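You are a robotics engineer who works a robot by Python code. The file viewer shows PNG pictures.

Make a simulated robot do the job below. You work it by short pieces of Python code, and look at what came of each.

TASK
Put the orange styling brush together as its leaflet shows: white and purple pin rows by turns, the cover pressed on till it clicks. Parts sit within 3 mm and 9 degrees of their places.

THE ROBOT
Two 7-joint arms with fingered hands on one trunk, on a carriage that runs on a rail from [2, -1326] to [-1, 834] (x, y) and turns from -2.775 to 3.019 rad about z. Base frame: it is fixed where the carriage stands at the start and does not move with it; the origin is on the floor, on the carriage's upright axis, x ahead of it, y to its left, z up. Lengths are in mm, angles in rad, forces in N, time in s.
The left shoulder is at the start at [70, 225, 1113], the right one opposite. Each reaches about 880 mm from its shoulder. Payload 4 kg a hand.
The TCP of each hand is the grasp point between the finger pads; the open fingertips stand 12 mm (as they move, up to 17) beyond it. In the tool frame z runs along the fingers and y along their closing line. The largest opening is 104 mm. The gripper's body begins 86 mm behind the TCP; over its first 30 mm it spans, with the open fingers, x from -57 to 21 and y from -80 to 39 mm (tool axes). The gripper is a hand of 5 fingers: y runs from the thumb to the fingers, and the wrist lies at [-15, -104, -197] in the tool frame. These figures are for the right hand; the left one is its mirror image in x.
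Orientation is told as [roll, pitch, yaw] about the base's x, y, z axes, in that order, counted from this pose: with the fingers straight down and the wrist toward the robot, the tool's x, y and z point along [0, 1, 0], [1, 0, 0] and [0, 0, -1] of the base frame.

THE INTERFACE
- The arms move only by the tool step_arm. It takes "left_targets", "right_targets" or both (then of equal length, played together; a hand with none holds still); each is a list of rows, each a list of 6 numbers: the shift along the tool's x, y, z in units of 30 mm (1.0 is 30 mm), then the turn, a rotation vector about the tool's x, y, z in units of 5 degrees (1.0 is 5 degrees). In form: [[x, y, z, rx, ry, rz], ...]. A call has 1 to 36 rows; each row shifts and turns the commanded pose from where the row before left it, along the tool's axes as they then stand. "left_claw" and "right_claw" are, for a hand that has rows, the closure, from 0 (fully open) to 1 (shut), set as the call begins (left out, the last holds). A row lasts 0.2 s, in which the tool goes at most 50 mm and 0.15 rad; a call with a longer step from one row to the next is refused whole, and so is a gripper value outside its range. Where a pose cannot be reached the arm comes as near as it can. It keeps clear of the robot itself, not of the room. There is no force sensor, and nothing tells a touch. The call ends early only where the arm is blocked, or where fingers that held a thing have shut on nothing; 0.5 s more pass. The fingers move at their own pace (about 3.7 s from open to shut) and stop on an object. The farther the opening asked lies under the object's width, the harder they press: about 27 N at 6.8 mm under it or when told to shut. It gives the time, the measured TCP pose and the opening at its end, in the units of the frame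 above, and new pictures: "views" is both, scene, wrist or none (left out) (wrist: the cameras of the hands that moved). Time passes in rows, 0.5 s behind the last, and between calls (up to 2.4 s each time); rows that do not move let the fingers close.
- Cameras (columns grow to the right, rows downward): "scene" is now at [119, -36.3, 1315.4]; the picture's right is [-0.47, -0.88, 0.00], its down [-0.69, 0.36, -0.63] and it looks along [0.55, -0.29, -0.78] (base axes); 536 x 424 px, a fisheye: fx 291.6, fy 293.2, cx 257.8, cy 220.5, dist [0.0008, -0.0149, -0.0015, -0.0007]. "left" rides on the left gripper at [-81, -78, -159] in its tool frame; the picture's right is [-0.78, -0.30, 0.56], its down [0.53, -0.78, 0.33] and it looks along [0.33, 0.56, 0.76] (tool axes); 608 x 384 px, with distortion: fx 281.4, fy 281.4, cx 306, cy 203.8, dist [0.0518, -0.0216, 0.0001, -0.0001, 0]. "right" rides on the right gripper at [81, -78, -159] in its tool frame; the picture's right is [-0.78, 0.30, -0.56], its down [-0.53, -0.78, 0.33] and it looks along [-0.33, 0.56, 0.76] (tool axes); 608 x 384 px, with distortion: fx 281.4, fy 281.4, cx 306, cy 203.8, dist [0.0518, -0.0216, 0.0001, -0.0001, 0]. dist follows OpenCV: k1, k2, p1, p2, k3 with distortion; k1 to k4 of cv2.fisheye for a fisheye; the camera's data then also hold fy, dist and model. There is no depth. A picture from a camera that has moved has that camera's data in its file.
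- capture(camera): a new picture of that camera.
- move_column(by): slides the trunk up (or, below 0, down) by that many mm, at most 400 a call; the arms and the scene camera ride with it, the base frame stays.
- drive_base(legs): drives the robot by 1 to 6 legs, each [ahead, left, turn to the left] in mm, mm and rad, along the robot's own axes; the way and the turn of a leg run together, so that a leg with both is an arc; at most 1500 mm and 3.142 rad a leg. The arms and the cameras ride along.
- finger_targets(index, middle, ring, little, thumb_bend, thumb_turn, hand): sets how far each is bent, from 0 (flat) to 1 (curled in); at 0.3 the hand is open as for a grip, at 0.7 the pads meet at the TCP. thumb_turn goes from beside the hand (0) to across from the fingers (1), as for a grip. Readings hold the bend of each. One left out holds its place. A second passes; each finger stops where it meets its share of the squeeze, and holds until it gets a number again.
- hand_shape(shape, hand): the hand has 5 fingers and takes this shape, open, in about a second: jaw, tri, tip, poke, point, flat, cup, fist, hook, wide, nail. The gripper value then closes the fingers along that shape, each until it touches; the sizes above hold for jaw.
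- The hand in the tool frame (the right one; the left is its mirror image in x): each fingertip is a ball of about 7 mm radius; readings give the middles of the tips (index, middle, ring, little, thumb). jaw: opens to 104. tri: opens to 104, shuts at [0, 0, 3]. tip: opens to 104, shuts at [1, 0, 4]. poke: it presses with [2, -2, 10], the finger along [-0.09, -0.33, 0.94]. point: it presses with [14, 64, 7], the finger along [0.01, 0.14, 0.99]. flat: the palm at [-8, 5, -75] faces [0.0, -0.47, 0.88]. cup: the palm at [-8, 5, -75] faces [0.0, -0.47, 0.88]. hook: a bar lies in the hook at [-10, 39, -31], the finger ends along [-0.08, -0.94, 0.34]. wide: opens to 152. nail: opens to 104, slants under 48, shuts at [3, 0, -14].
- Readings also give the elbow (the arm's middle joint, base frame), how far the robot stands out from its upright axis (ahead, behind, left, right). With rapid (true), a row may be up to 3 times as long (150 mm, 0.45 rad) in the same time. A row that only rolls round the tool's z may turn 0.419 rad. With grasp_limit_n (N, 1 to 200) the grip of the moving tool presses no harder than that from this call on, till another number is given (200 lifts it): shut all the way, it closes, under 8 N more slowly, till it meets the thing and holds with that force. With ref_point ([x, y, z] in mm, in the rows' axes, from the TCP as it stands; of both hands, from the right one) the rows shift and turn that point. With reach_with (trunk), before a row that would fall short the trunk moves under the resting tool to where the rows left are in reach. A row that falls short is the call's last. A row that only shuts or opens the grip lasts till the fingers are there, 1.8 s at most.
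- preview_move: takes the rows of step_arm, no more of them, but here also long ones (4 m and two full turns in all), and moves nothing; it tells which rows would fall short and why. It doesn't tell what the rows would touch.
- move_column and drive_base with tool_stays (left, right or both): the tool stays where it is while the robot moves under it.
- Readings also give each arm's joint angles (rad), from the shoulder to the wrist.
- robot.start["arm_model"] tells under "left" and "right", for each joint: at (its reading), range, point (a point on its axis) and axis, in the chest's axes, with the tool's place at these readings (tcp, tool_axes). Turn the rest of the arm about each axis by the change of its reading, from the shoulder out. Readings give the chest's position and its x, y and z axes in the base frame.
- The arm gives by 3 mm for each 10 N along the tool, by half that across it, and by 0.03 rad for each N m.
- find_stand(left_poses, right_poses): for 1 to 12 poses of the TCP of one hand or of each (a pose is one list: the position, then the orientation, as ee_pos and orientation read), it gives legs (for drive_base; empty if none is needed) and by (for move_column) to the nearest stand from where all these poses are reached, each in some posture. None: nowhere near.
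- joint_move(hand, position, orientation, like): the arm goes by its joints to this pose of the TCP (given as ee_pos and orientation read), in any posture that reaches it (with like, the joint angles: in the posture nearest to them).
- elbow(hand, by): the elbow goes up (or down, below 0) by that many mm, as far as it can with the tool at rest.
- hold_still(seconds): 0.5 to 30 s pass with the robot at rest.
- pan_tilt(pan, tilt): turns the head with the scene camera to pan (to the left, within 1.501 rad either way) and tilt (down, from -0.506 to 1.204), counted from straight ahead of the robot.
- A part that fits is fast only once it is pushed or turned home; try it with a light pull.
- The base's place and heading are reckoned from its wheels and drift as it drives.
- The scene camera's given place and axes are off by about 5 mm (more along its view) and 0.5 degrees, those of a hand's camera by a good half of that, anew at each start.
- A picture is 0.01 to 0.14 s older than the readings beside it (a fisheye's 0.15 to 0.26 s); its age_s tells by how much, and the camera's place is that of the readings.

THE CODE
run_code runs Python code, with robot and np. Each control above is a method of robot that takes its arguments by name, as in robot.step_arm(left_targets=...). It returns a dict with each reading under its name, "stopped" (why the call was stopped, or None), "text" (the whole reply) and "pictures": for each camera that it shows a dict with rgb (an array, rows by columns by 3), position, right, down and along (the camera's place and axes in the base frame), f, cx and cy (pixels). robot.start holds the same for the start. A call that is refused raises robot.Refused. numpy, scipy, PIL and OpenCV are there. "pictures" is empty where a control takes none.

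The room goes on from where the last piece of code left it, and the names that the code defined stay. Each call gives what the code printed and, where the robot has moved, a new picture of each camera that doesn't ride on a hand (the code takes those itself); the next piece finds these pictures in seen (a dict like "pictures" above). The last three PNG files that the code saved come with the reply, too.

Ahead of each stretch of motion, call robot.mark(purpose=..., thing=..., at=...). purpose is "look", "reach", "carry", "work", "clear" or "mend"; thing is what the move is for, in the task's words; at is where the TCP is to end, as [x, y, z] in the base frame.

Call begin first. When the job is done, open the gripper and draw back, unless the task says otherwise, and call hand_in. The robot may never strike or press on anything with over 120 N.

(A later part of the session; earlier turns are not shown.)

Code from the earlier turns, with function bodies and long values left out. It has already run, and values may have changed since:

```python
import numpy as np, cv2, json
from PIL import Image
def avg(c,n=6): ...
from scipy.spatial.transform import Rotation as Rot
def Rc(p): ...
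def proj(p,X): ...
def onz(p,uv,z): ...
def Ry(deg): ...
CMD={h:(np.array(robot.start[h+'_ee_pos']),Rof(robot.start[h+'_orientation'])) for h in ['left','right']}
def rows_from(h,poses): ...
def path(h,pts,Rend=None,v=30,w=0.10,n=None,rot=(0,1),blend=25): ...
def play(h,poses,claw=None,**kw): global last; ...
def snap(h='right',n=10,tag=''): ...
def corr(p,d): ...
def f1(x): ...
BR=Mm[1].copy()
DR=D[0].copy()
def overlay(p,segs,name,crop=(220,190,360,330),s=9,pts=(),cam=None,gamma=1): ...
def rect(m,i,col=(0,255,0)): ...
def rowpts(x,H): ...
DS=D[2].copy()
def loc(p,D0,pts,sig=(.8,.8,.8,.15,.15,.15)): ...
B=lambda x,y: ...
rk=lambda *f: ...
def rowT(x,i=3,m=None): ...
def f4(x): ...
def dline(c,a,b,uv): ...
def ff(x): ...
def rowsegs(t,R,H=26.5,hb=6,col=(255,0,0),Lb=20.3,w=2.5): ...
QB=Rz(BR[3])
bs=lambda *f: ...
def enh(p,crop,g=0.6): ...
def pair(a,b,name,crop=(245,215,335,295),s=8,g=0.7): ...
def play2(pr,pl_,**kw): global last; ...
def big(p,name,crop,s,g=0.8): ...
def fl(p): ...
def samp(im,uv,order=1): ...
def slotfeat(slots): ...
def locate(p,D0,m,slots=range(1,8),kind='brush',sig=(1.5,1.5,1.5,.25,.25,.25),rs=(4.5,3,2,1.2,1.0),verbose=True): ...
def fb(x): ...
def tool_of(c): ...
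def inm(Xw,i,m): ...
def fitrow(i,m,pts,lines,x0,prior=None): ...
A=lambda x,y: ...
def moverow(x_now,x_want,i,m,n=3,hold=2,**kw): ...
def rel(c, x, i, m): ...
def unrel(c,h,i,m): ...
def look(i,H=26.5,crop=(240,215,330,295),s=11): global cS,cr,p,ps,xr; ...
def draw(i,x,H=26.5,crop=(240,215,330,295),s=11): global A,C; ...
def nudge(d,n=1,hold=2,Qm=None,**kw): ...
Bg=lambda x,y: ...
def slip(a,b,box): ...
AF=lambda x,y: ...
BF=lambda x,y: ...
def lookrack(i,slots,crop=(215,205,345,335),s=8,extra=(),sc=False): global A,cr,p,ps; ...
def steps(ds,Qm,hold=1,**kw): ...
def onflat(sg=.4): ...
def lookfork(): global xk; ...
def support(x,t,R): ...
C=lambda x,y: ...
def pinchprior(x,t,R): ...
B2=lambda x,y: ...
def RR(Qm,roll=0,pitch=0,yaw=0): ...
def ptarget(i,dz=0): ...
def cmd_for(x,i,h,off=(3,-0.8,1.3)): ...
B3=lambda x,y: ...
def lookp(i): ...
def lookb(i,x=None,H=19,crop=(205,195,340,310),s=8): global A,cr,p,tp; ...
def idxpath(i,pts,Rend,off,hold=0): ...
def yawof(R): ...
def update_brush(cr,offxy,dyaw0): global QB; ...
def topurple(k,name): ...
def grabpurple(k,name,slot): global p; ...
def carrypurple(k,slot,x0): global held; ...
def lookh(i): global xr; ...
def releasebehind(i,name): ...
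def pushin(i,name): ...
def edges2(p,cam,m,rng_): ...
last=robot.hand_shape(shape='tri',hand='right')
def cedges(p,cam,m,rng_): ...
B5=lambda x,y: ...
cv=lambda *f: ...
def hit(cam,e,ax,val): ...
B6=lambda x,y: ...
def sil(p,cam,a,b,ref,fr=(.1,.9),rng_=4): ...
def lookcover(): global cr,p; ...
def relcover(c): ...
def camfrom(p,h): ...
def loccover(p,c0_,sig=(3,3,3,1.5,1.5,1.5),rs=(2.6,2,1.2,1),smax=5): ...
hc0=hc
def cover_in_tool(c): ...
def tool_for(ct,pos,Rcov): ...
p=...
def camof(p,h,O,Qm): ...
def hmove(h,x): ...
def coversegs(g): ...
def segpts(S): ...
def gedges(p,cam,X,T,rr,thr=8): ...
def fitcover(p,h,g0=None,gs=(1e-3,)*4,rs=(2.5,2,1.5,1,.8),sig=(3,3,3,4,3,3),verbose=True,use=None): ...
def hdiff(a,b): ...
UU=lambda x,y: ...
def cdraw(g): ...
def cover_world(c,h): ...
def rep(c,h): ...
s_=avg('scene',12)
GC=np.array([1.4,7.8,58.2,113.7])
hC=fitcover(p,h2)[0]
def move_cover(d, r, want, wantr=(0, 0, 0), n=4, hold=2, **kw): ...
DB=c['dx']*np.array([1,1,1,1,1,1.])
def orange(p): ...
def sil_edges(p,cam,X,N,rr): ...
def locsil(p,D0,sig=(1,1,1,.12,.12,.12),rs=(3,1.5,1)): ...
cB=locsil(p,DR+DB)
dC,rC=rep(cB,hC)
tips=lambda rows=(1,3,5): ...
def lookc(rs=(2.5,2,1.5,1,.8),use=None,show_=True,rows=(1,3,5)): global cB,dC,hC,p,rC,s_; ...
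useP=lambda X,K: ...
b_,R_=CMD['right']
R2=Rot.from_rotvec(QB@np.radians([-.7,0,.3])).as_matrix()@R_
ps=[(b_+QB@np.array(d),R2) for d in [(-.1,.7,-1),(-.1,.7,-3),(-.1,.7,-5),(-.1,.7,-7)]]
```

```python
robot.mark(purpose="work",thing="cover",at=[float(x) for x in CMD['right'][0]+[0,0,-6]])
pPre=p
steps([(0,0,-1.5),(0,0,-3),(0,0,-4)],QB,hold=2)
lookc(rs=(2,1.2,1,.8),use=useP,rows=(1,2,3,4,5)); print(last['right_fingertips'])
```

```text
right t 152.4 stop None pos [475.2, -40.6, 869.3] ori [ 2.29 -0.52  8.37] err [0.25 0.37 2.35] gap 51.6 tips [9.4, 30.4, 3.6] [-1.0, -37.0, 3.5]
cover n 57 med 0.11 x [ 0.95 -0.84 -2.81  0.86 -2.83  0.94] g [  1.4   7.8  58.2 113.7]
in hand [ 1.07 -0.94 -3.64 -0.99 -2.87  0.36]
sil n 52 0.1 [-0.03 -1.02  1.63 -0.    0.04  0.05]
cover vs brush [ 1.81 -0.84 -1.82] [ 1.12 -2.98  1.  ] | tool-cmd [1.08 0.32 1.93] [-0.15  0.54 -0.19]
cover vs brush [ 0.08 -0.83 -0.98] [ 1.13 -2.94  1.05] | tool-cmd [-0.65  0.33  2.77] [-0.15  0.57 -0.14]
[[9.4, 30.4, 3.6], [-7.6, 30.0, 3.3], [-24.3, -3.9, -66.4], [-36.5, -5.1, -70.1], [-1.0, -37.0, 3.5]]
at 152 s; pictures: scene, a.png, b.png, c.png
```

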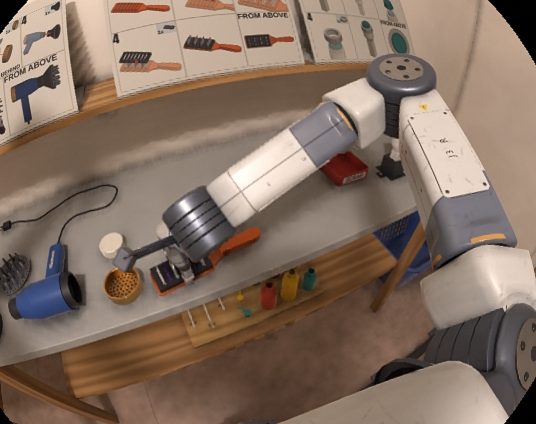

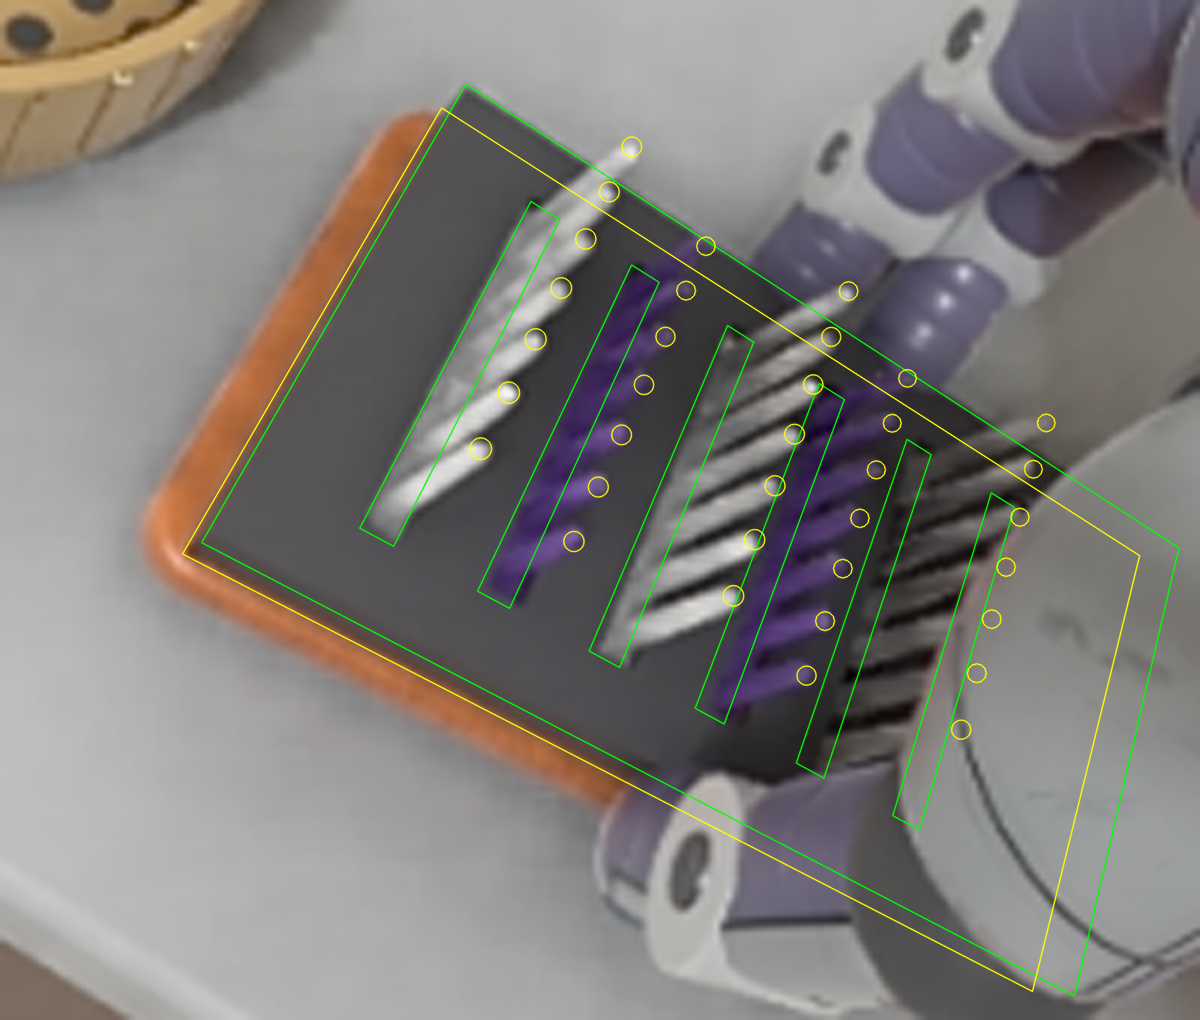

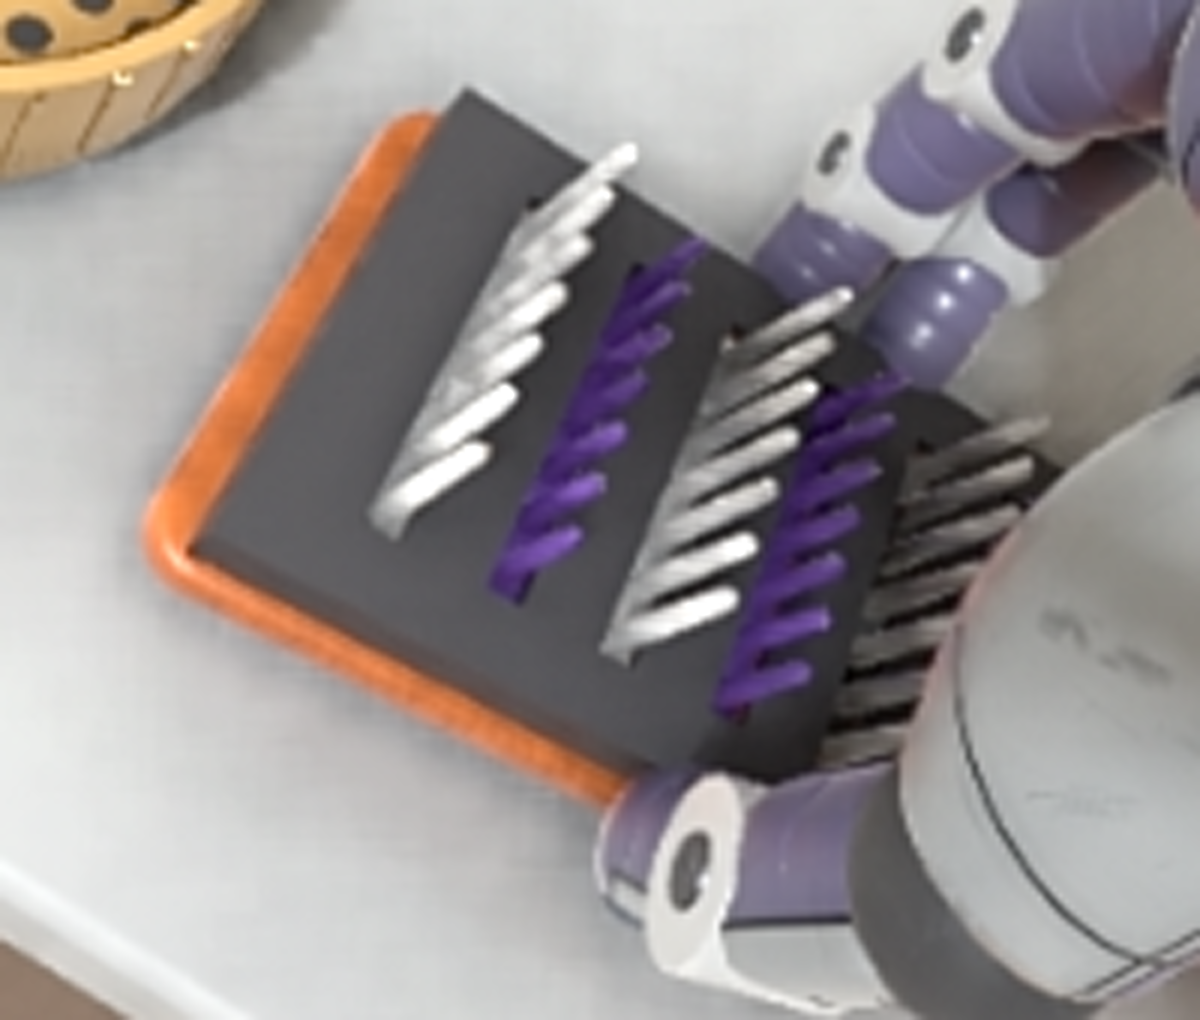

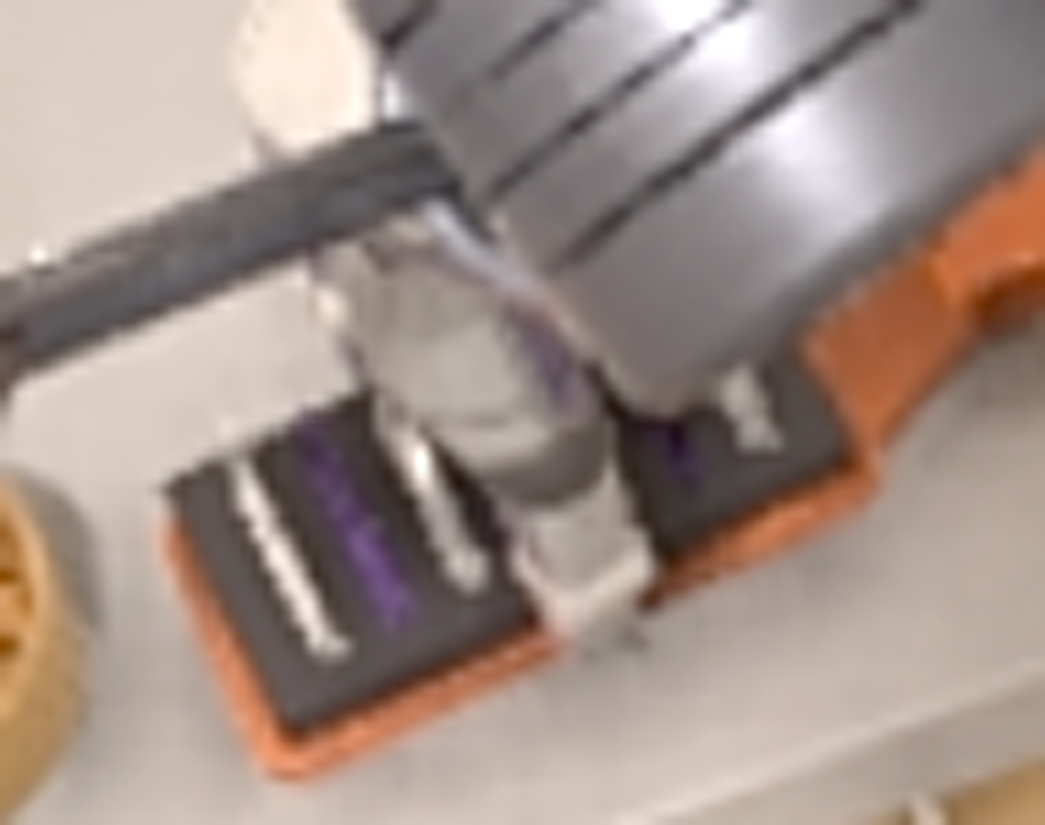

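```python
p7=p
hPre=fitcover(pPre,hmove(hc0,np.array([0.12,0,-.86,-1.84,-.05,-.63])),rs=(1,.8),use=useP,sig=(.5,.5,.5,.5,.3,.3))[0]
ps=[CMD['right']]*3+[(CMD['right'][0]+[0,0,-z],CMD['right'][1]) for z in (1.5,3,4.5,6,6,6)]
play('right',ps,claw=0.60,grasp_limit_n=26)
print(last['right_fingertips'])
p=snap(); p25=p; cB=locsil(p,DR+DB); rep(cB,hPre)
s_=avg('scene',12); s_['fl']=s_['rgb'].astype(np.float32)
big(p,'b.png',(170,170,370,340),6,.8); big(s_,'c.png',(135,225,230,300),11,.7)
```

```text
cover n 61 med 0.1 x [-0.01  0.01  0.03  0.01  0.02  0.01] g [  1.4   7.8  58.2 113.7]
right t 154.5 stop None pos [474.9, -39.6, 867.5] ori [ 2.35 -0.74  8.42] err [-0.05  1.37  6.55] gap 47.6 tips [7.5, 29.7, 3.4] [0.3, -35.8, 3.5]
[[7.5, 29.7, 3.4], [-8.7, 30.4, 2.7], [-24.8, -5.1, -66.2], [-37.3, -6.3, -70.5], [0.3, -35.8, 3.5]]
sil n 51 0.11 [ 0.1  -0.75  2.23  0.    0.04  0.02]
cover vs brush [ 0.97  0.07 -0.79] [ 0.45 -0.35  0.24] | tool-cmd [1.19 0.39 6.14] [ 0.03  0.31 -0.01]
at 155 s; pictures: scene, b.png, c.png
```

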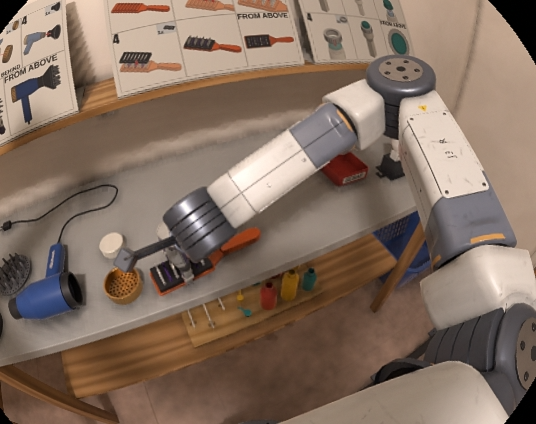

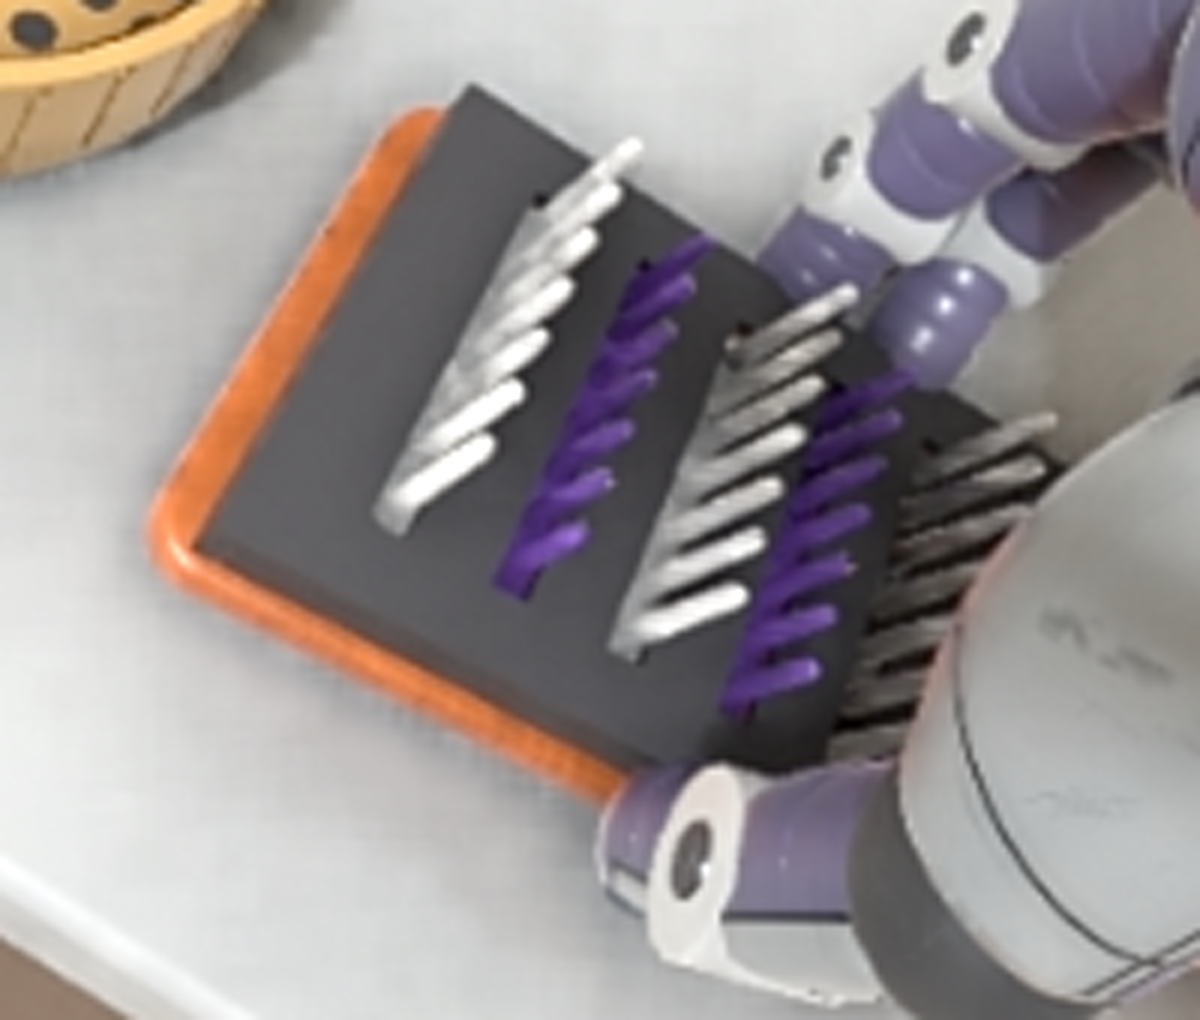

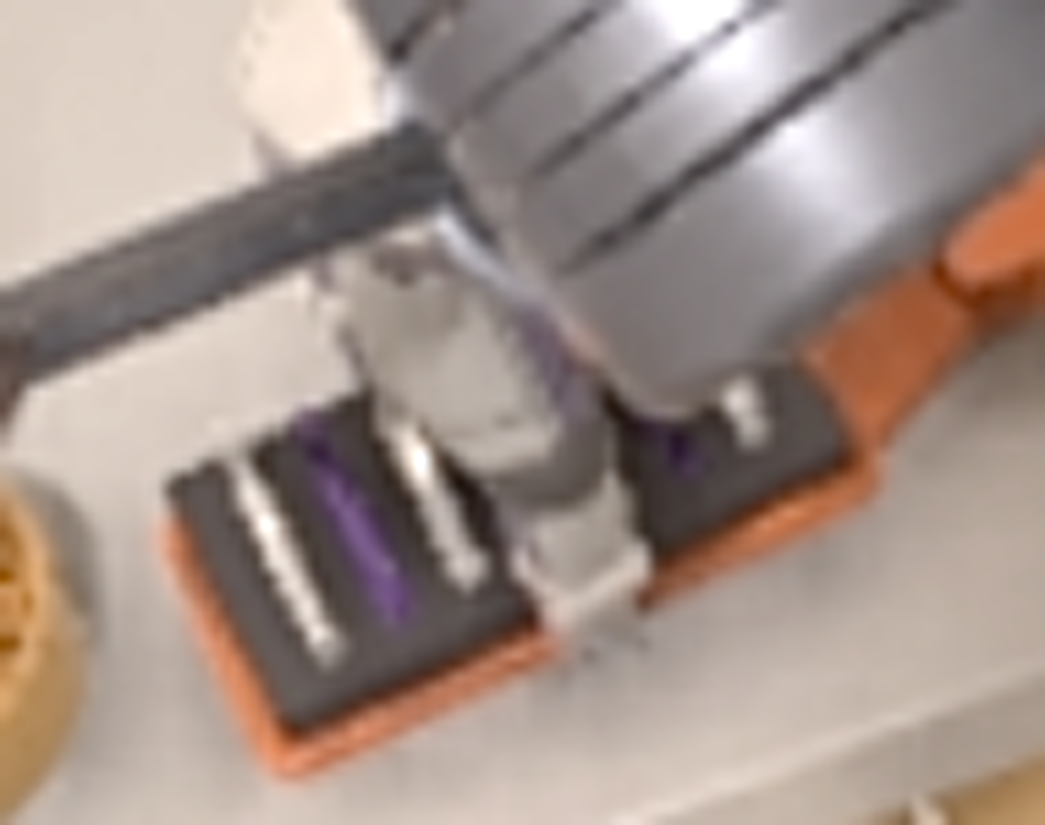

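```python
def ortho(p,cam,z,s=8,ur=(-36,50),vr=(-30,66)):
    us=np.arange(ur[1],ur[0],-1/s); vs=np.arange(vr[1],vr[0],-1/s); Vv,Uu=np.meshgrid(vs,us)
    X=np.stack([Uu,Vv,0*Uu+z],-1).reshape(-1,3)@QB.T+BR[:3]; uv=proj(cam,X).reshape(*Uu.shape,2).astype(np.float32)
    return cv2.remap(fl(p),uv[...,0],uv[...,1],cv2.INTER_CUBIC)
def coveredges(p,cam):
    # offsets (mm, along outward normal) of cover edges from a nominal seated pose
    out=[]
    for A,B,N in [((29.1,54,1.5),(29.1,43,1.5),(1,0,0)),((-29.1,54,-6.3),(-29.1,8,-6.3),(-1,0,0)),((-25,56.85,-6.3),(22,56.85,-6.3),(0,1,0))]:
        X,T,K=segpts([(A,B,20)]); X=X@QB.T+BR[:3]; ok,e,n=gedges(p,cam,X,T@QB.T,2.5)
        Xm=np.array([onz(cam,uv,x[2]) for uv,x in zip(e,X)]); out.append(np.median(((Xm-X)@QB@np.array(N,float))[ok]))
    return np.array(out)
for q in (pPre,p7,p25):
    cq=locsil(q,DR+DB); print(coveredges(q,cq))
ims=[ortho(q,locsil(q,DR+DB),1.5,s=6) for q in (pPre,p7,p25)]
Image.fromarray((255*(np.clip(np.hstack(ims),0,255)/255)**.7).astype(np.uint8)).save('a.png')
```

```text
sil n 52 0.09 [ 1.2  -1.    1.5   0.04  0.06 -0.02]
[ 1.81 -1.03 -0.27]
sil n 52 0.1 [-0.03 -1.02  1.63 -0.    0.04  0.05]
[ 0.25 -0.53 -0.53]
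sil n 51 0.11 [ 0.1  -0.75  2.23  0.    0.04  0.02]
[ 0.08 -0.53 -0.55]
sil n 52 0.09 [ 1.2  -1.    1.5   0.04  0.06 -0.02]
sil n 52 0.1 [-0.03 -1.02  1.63 -0.    0.04  0.05]
sil n 51 0.11 [ 0.1  -0.75  2.23  0.    0.04  0.02]
at 155 s; pictures: a.png
```

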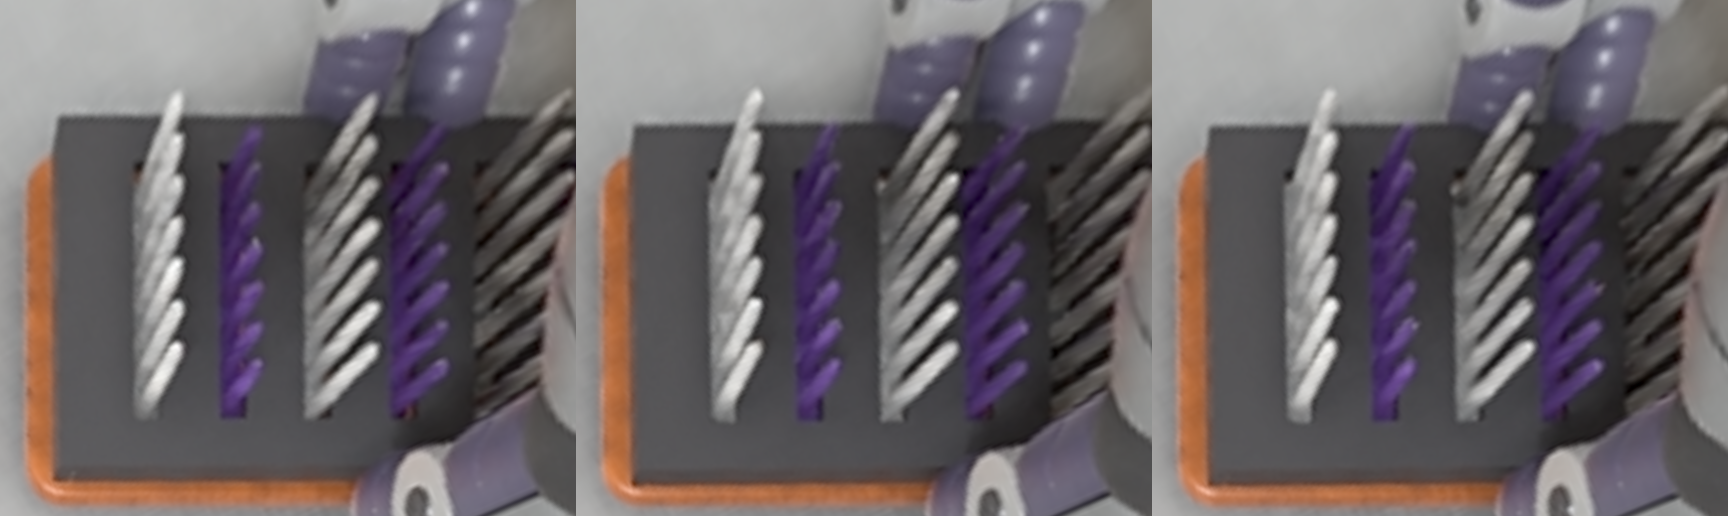

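```python
robot.mark(purpose="work",thing="cover",at=[float(x) for x in CMD['right'][0]+[0,0,10]])
steps([(0,0,-1.5),(0,0,-3),(0,0,-3),(0,0,-3),(0,0,1),(0,0,5),(0,0,7),(0,0,8.5),(0,0,10)],QB,hold=2)
print(last['right_fingertips'])
p=snap(); pPull=p
cq=locsil(p25,DR+DB); 
# same camera-to-brush pose as when pressed?
q=dict(p); q.update({k:p25[k] for k in('position','right','down','along')}); cq2=locsil(q,DR+DB,sig=(2,2,2,1,1,1)); print(coveredges(q,cq2))
s_=avg('scene',12); s_['fl']=s_['rgb'].astype(np.float32)
big(p,'b.png',(170,170,370,340),6,.8); big(s_,'c.png',(135,215,275,300),8,.7)
```

```text
right t 156.9 stop None pos [475.2, -41.4, 870.8] ori [ 2.23 -0.46  8.42] err [ 0.25 -0.43 -0.15] gap 46.3 tips [8.8, 30.1, 3.7] [0.3, -35.8, 3.5]
[[8.8, 30.1, 3.7], [-7.8, 29.4, 3.8], [-24.8, -5.1, -66.2], [-37.3, -6.3, -70.5], [0.3, -35.8, 3.5]]
sil n 51 0.11 [ 0.1  -0.75  2.23  0.    0.04  0.02]
sil n 41 0.09 [-1.13 -0.71  1.98  0.05  0.6   0.07]
[-0.16 -0.47 -0.37]
at 157 s; pictures: scene, b.png, c.png
```

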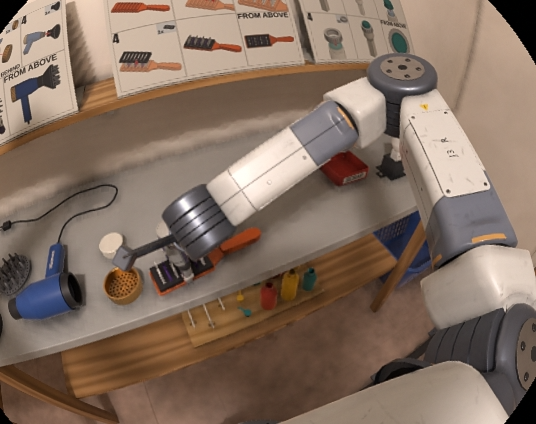

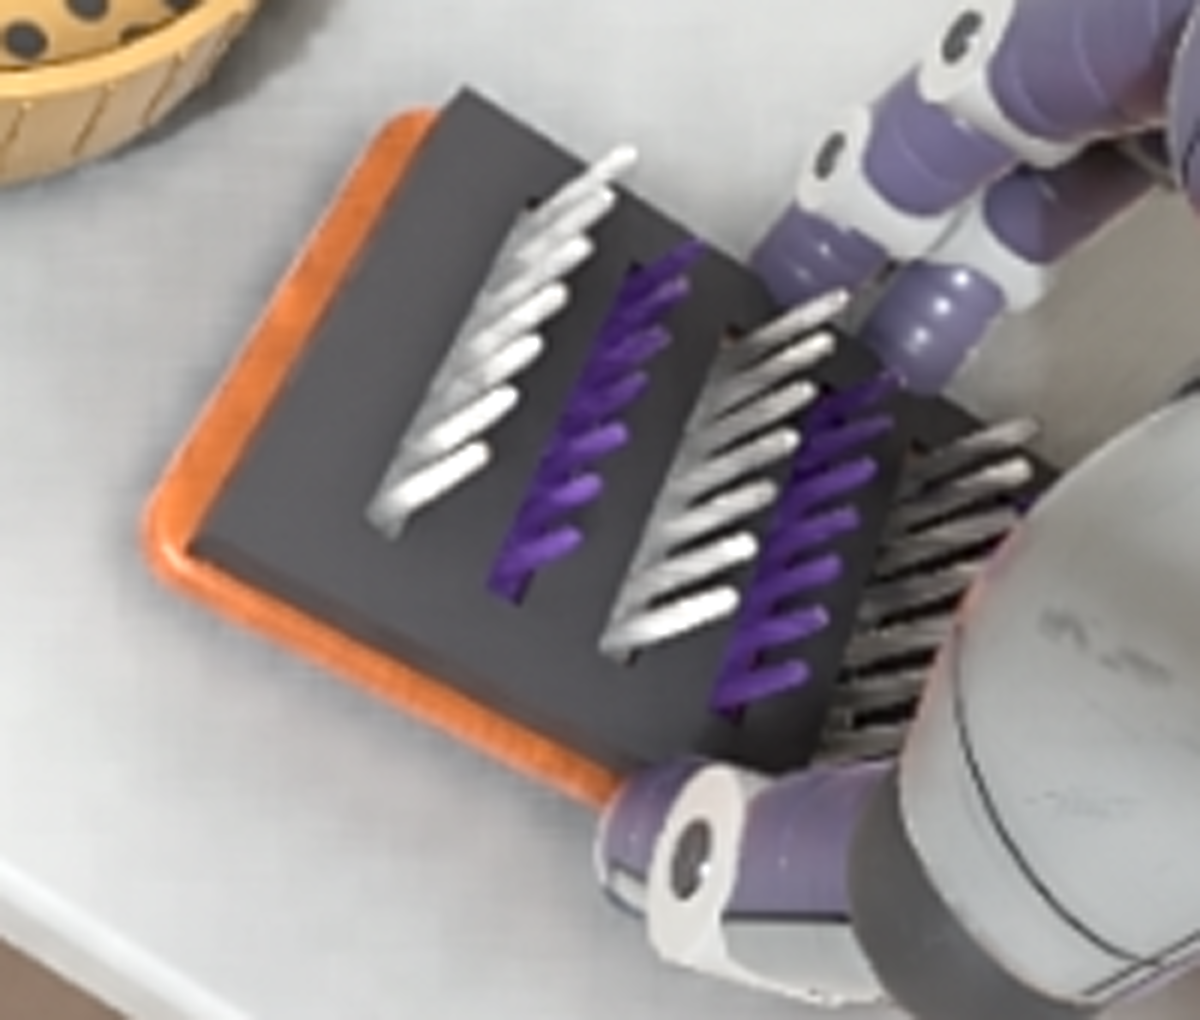

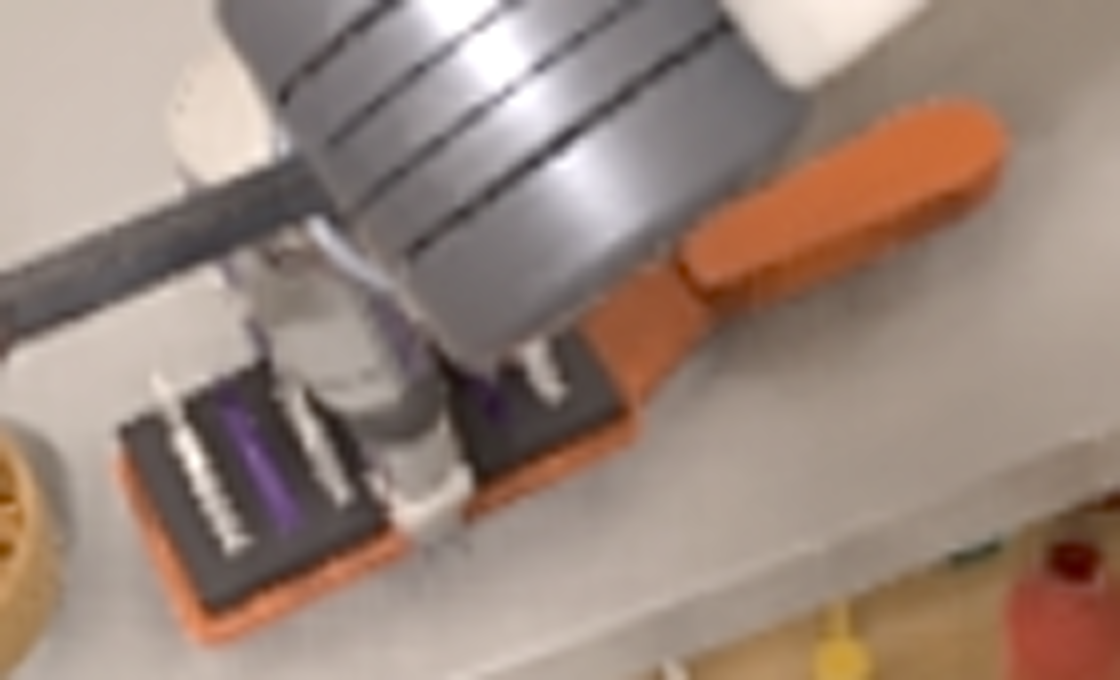

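```python
sPull=s_
robot.mark(purpose="work",thing="cover",at=[float(x) for x in CMD['right'][0]+[0,0,5]])
steps([(0,0,2),(0,0,4),(0,0,5)],QB,hold=2)
p=snap(); pPull2=p
q=dict(p); q.update({k:p25[k] for k in('position','right','down','along')}); cq2=locsil(q,DR+DB,sig=(2,2,2,1,1,1),rs=(4,3,1.5,1)); print(coveredges(q,cq2))
# brush pose in the world from this
cw=corr(p,DR+DB+np.array([.1,-.9,1.9,0,0,0])); Rm=Rc(cw)@Rc(cq2).T; print('brush lifted',QB.T@(cw['position']+Rm@(BR[:3]-cq2['position'])-BR[:3]),QB.T@np.degrees(Rot.from_matrix(Rm).as_rotvec()))
s_=avg('scene',12); s_['fl']=s_['rgb'].astype(np.float32)
big(p,'b.png',(170,170,370,340),6,.8); big(s_,'c.png',(135,215,275,300),8,.7)
```

```text
right t 158.4 stop None pos [475.4, -39.0, 875.1] ori [ 2.23 -0.46  8.42] err [ 0.45  1.97 -0.85] gap 46.3 tips [8.8, 30.1, 3.7] [0.3, -35.8, 3.5]
sil n 51 0.1 [-4.04 -0.53  3.05  0.07  1.2  -1.03]
[-0.2  -0.59 -0.47]
brush lifted [-1.27  1.44  9.61] [ 1.33  0.63 -0.55]
at 158 s; pictures: scene, b.png, c.png
```

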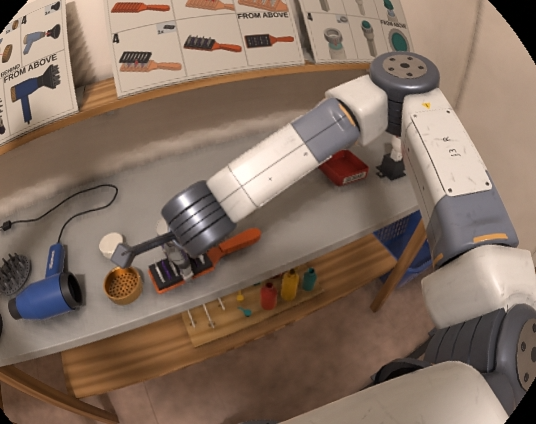

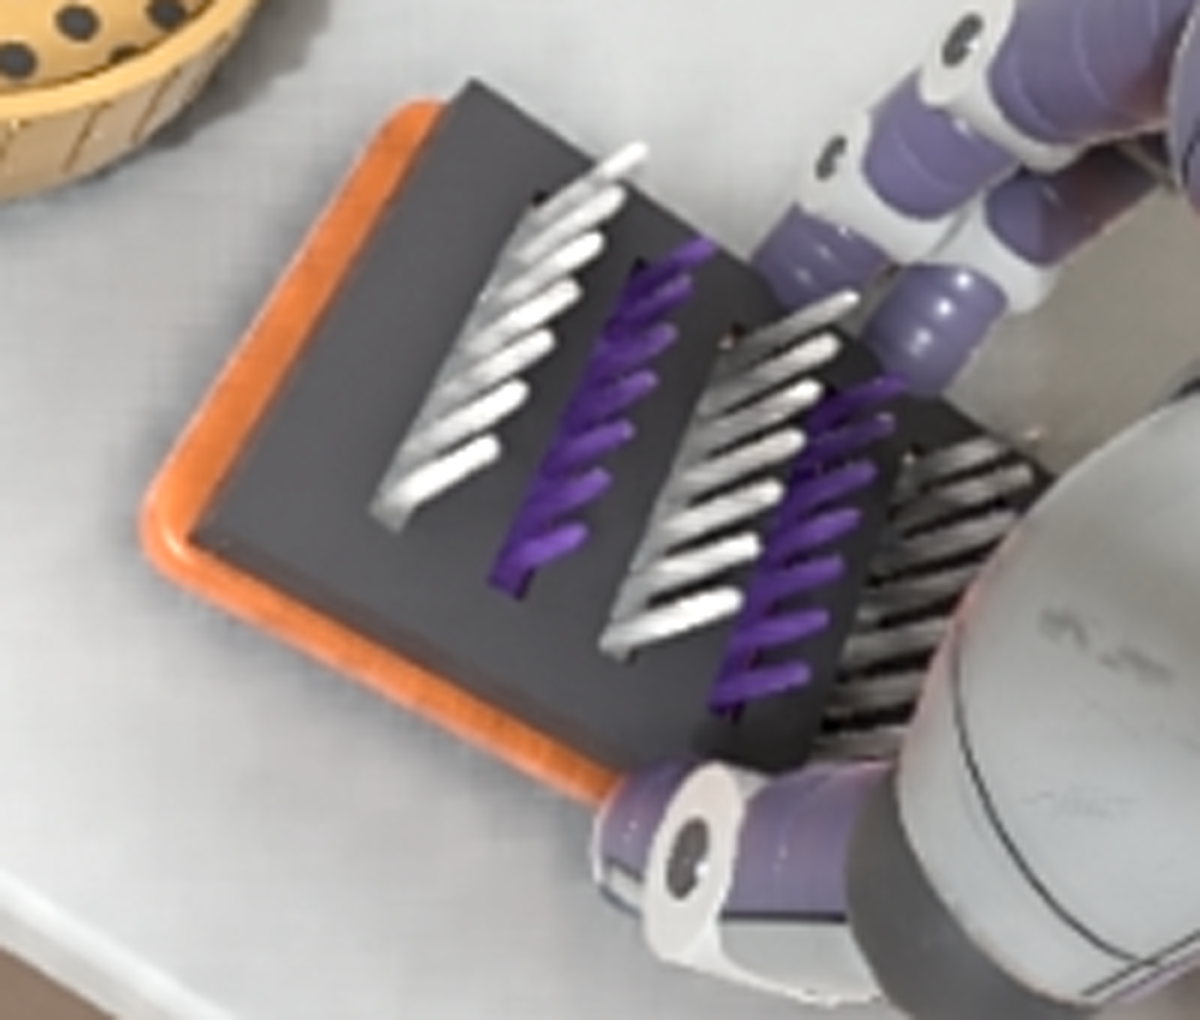

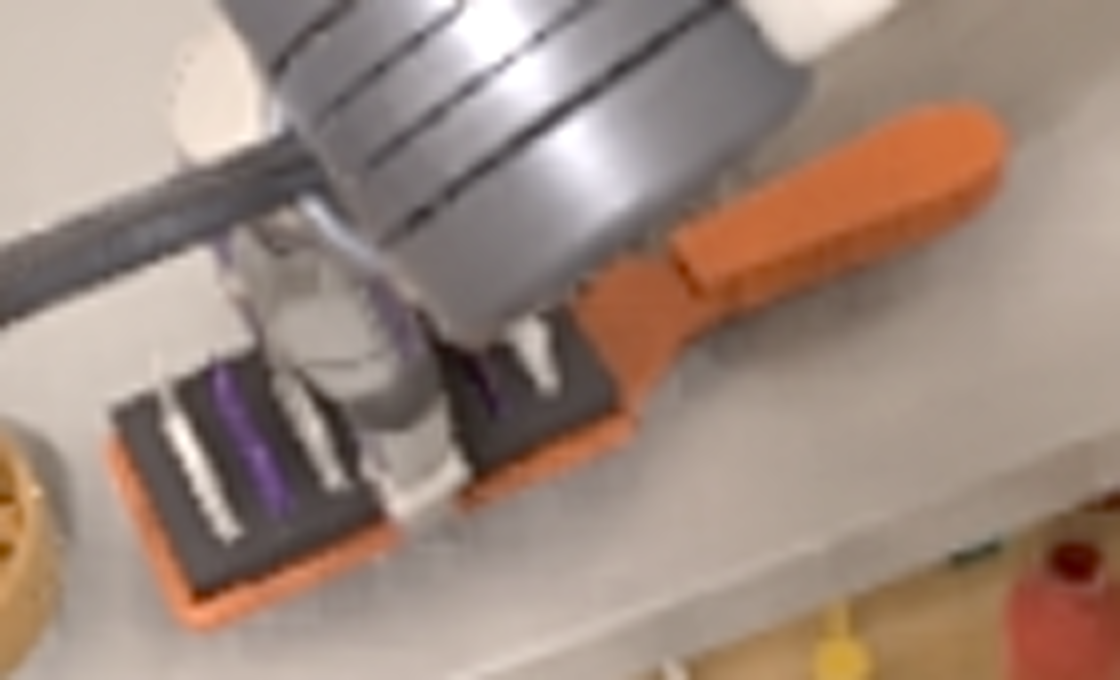

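```python
robot.mark(purpose="carry",thing="orange styling brush",at=[float(x) for x in CMD['right'][0]+[0,0,-8.5]])
steps([(0,0,-3),(0,0,-5.5),(0,0,-7.5),(0,0,-8.5)],QB,hold=0)
b_,R_=CMD['right']; end=np.array([455.,-190,1020])
robot.mark(purpose="clear",thing="orange styling brush",at=[float(x) for x in end])
ps=[CMD['right']]*6+path('right',[b_+[0,0,95],end],Ry(-10),v=28,rot=(0.4,1),blend=30)
r=robot.preview_move(right_targets=rows_from('right',ps)); print(len(ps),r['text'])
if 'every row is in reach' in r['text']:
    play('right',ps+[ps[-1]],claw=0.25)
    p=snap(); s_=avg('scene',12); s_['fl']=s_['rgb'].astype(np.float32)
    Image.fromarray(cv2.resize(p['rgb'],None,fx=2,fy=2,interpolation=cv2.INTER_CUBIC)).save('a.png')
    uv=proj(corr(p,DR),BR[:3]).round().astype(int); print(uv)
    big(p,'b.png',(max(0,uv[0]-60),max(0,uv[1]-55),uv[0]+60,min(384,uv[1]+55)),9,.8); big(s_,'c.png',(135,215,275,300),8,.7)
```

```text
right t 159.7 stop None pos [474.7, -40.0, 870.1] ori [ 2.23 -0.46  8.42] err [-0.25  0.97  2.65] gap 46.5 tips [9.2, 28.6, 4.4] [0.3, -36.1, 3.1]
18 every row is in reach
right fingertips at the last pose, as now bent (base frame): [[486.0, -185.0, 1016.0], [482.0, -203.0, 1017.0], [446.0, -213.0, 1086.0], [443.0, -225.0, 1091.0], [419.0, -183.0, 1017.0]]
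right t 164.7 stop None pos [455.1, -188.2, 1019.1] ori [ -0.06   0.11 -10.2 ] err [ 0.1  1.8 -0.9] gap 77.6 tips [9.1, 47.4, 4.0] [-0.6, -47.0, 2.7]
[ 73 220]
at 165 s; pictures: scene, a.png, b.png, c.png
```

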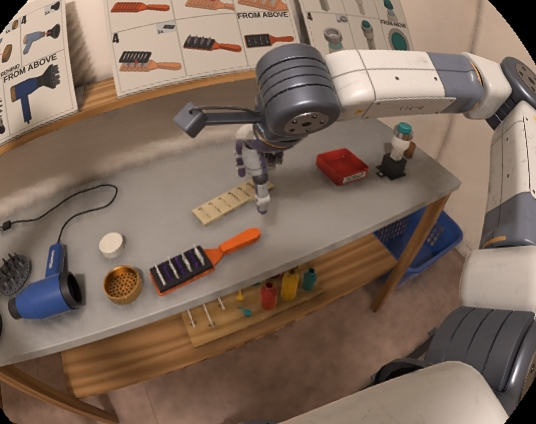

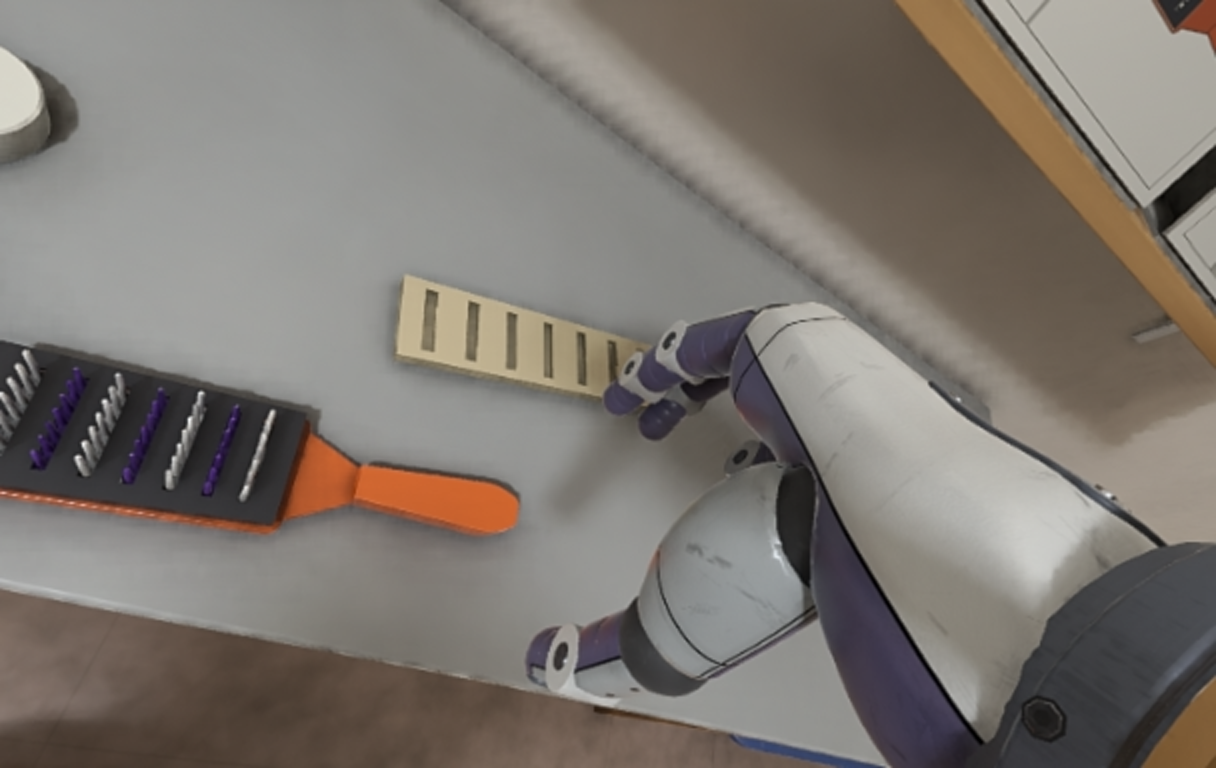

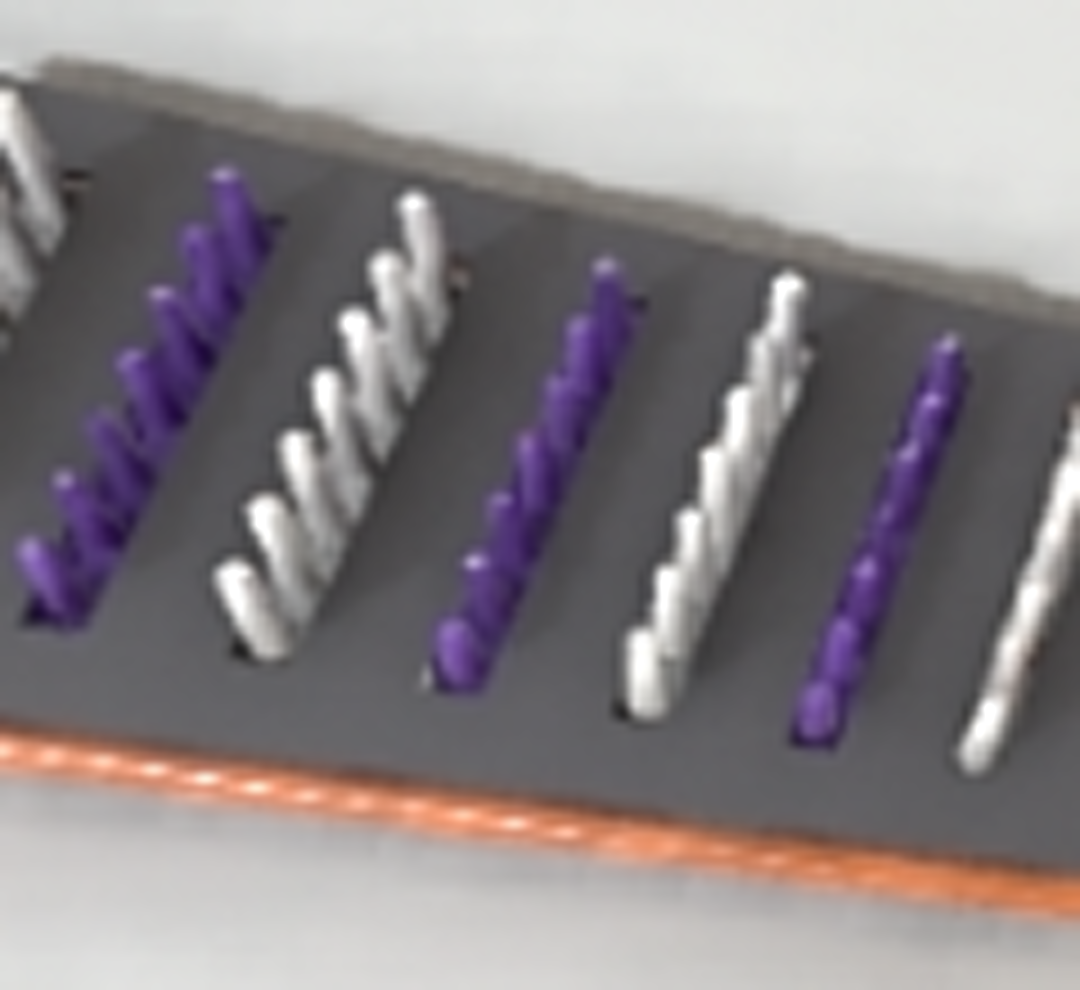

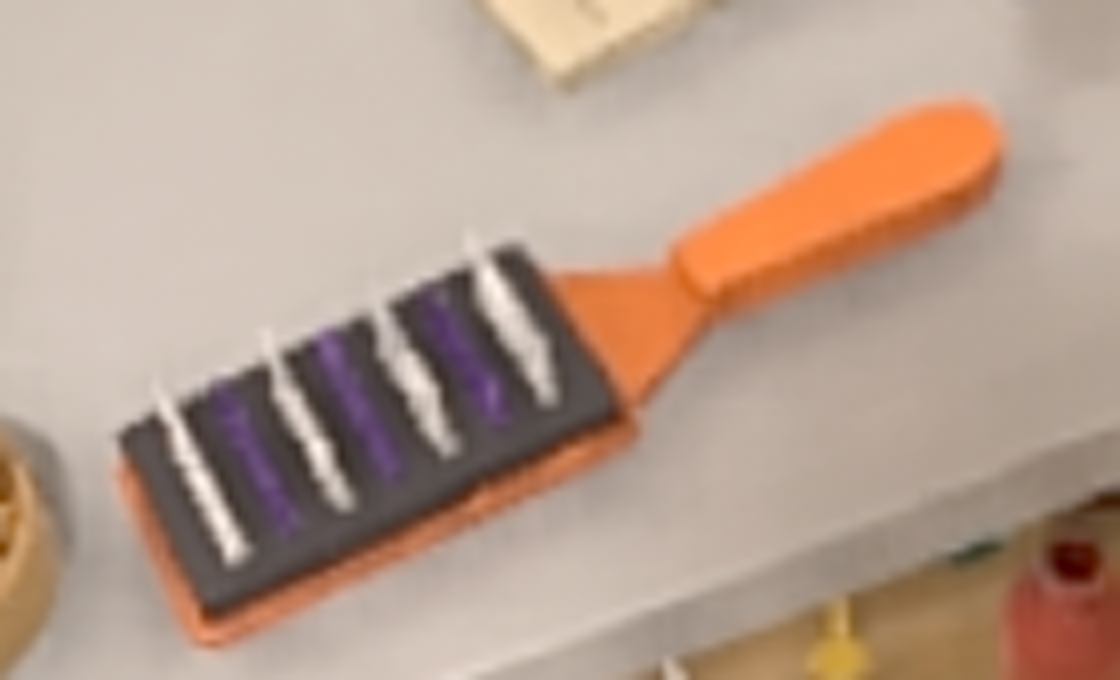

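```python
X=BR[:3]+[0,0,1.5]
S=[(X+QB@a_,X+QB@b_,col) for a_,b_,col in cdraw(GC)[:4]+cdraw(GC)[-4:]]
overlay(p,S,'a.png',crop=(0,160,180,280),s=7,cam=corr(p,DR+DB),gamma=.7,pts=tips(range(1,8)))
overlay(s_,S,'b.png',crop=(140,235,225,300),s=13,cam=corr(s_,DS),gamma=.7)
s0=robot.start['pictures']['scene']; Image.fromarray(np.hstack([s0['rgb'],s_['rgb']])).save('c.png')
```

```text
at 165 s; pictures: a.png, b.png, c.png
```

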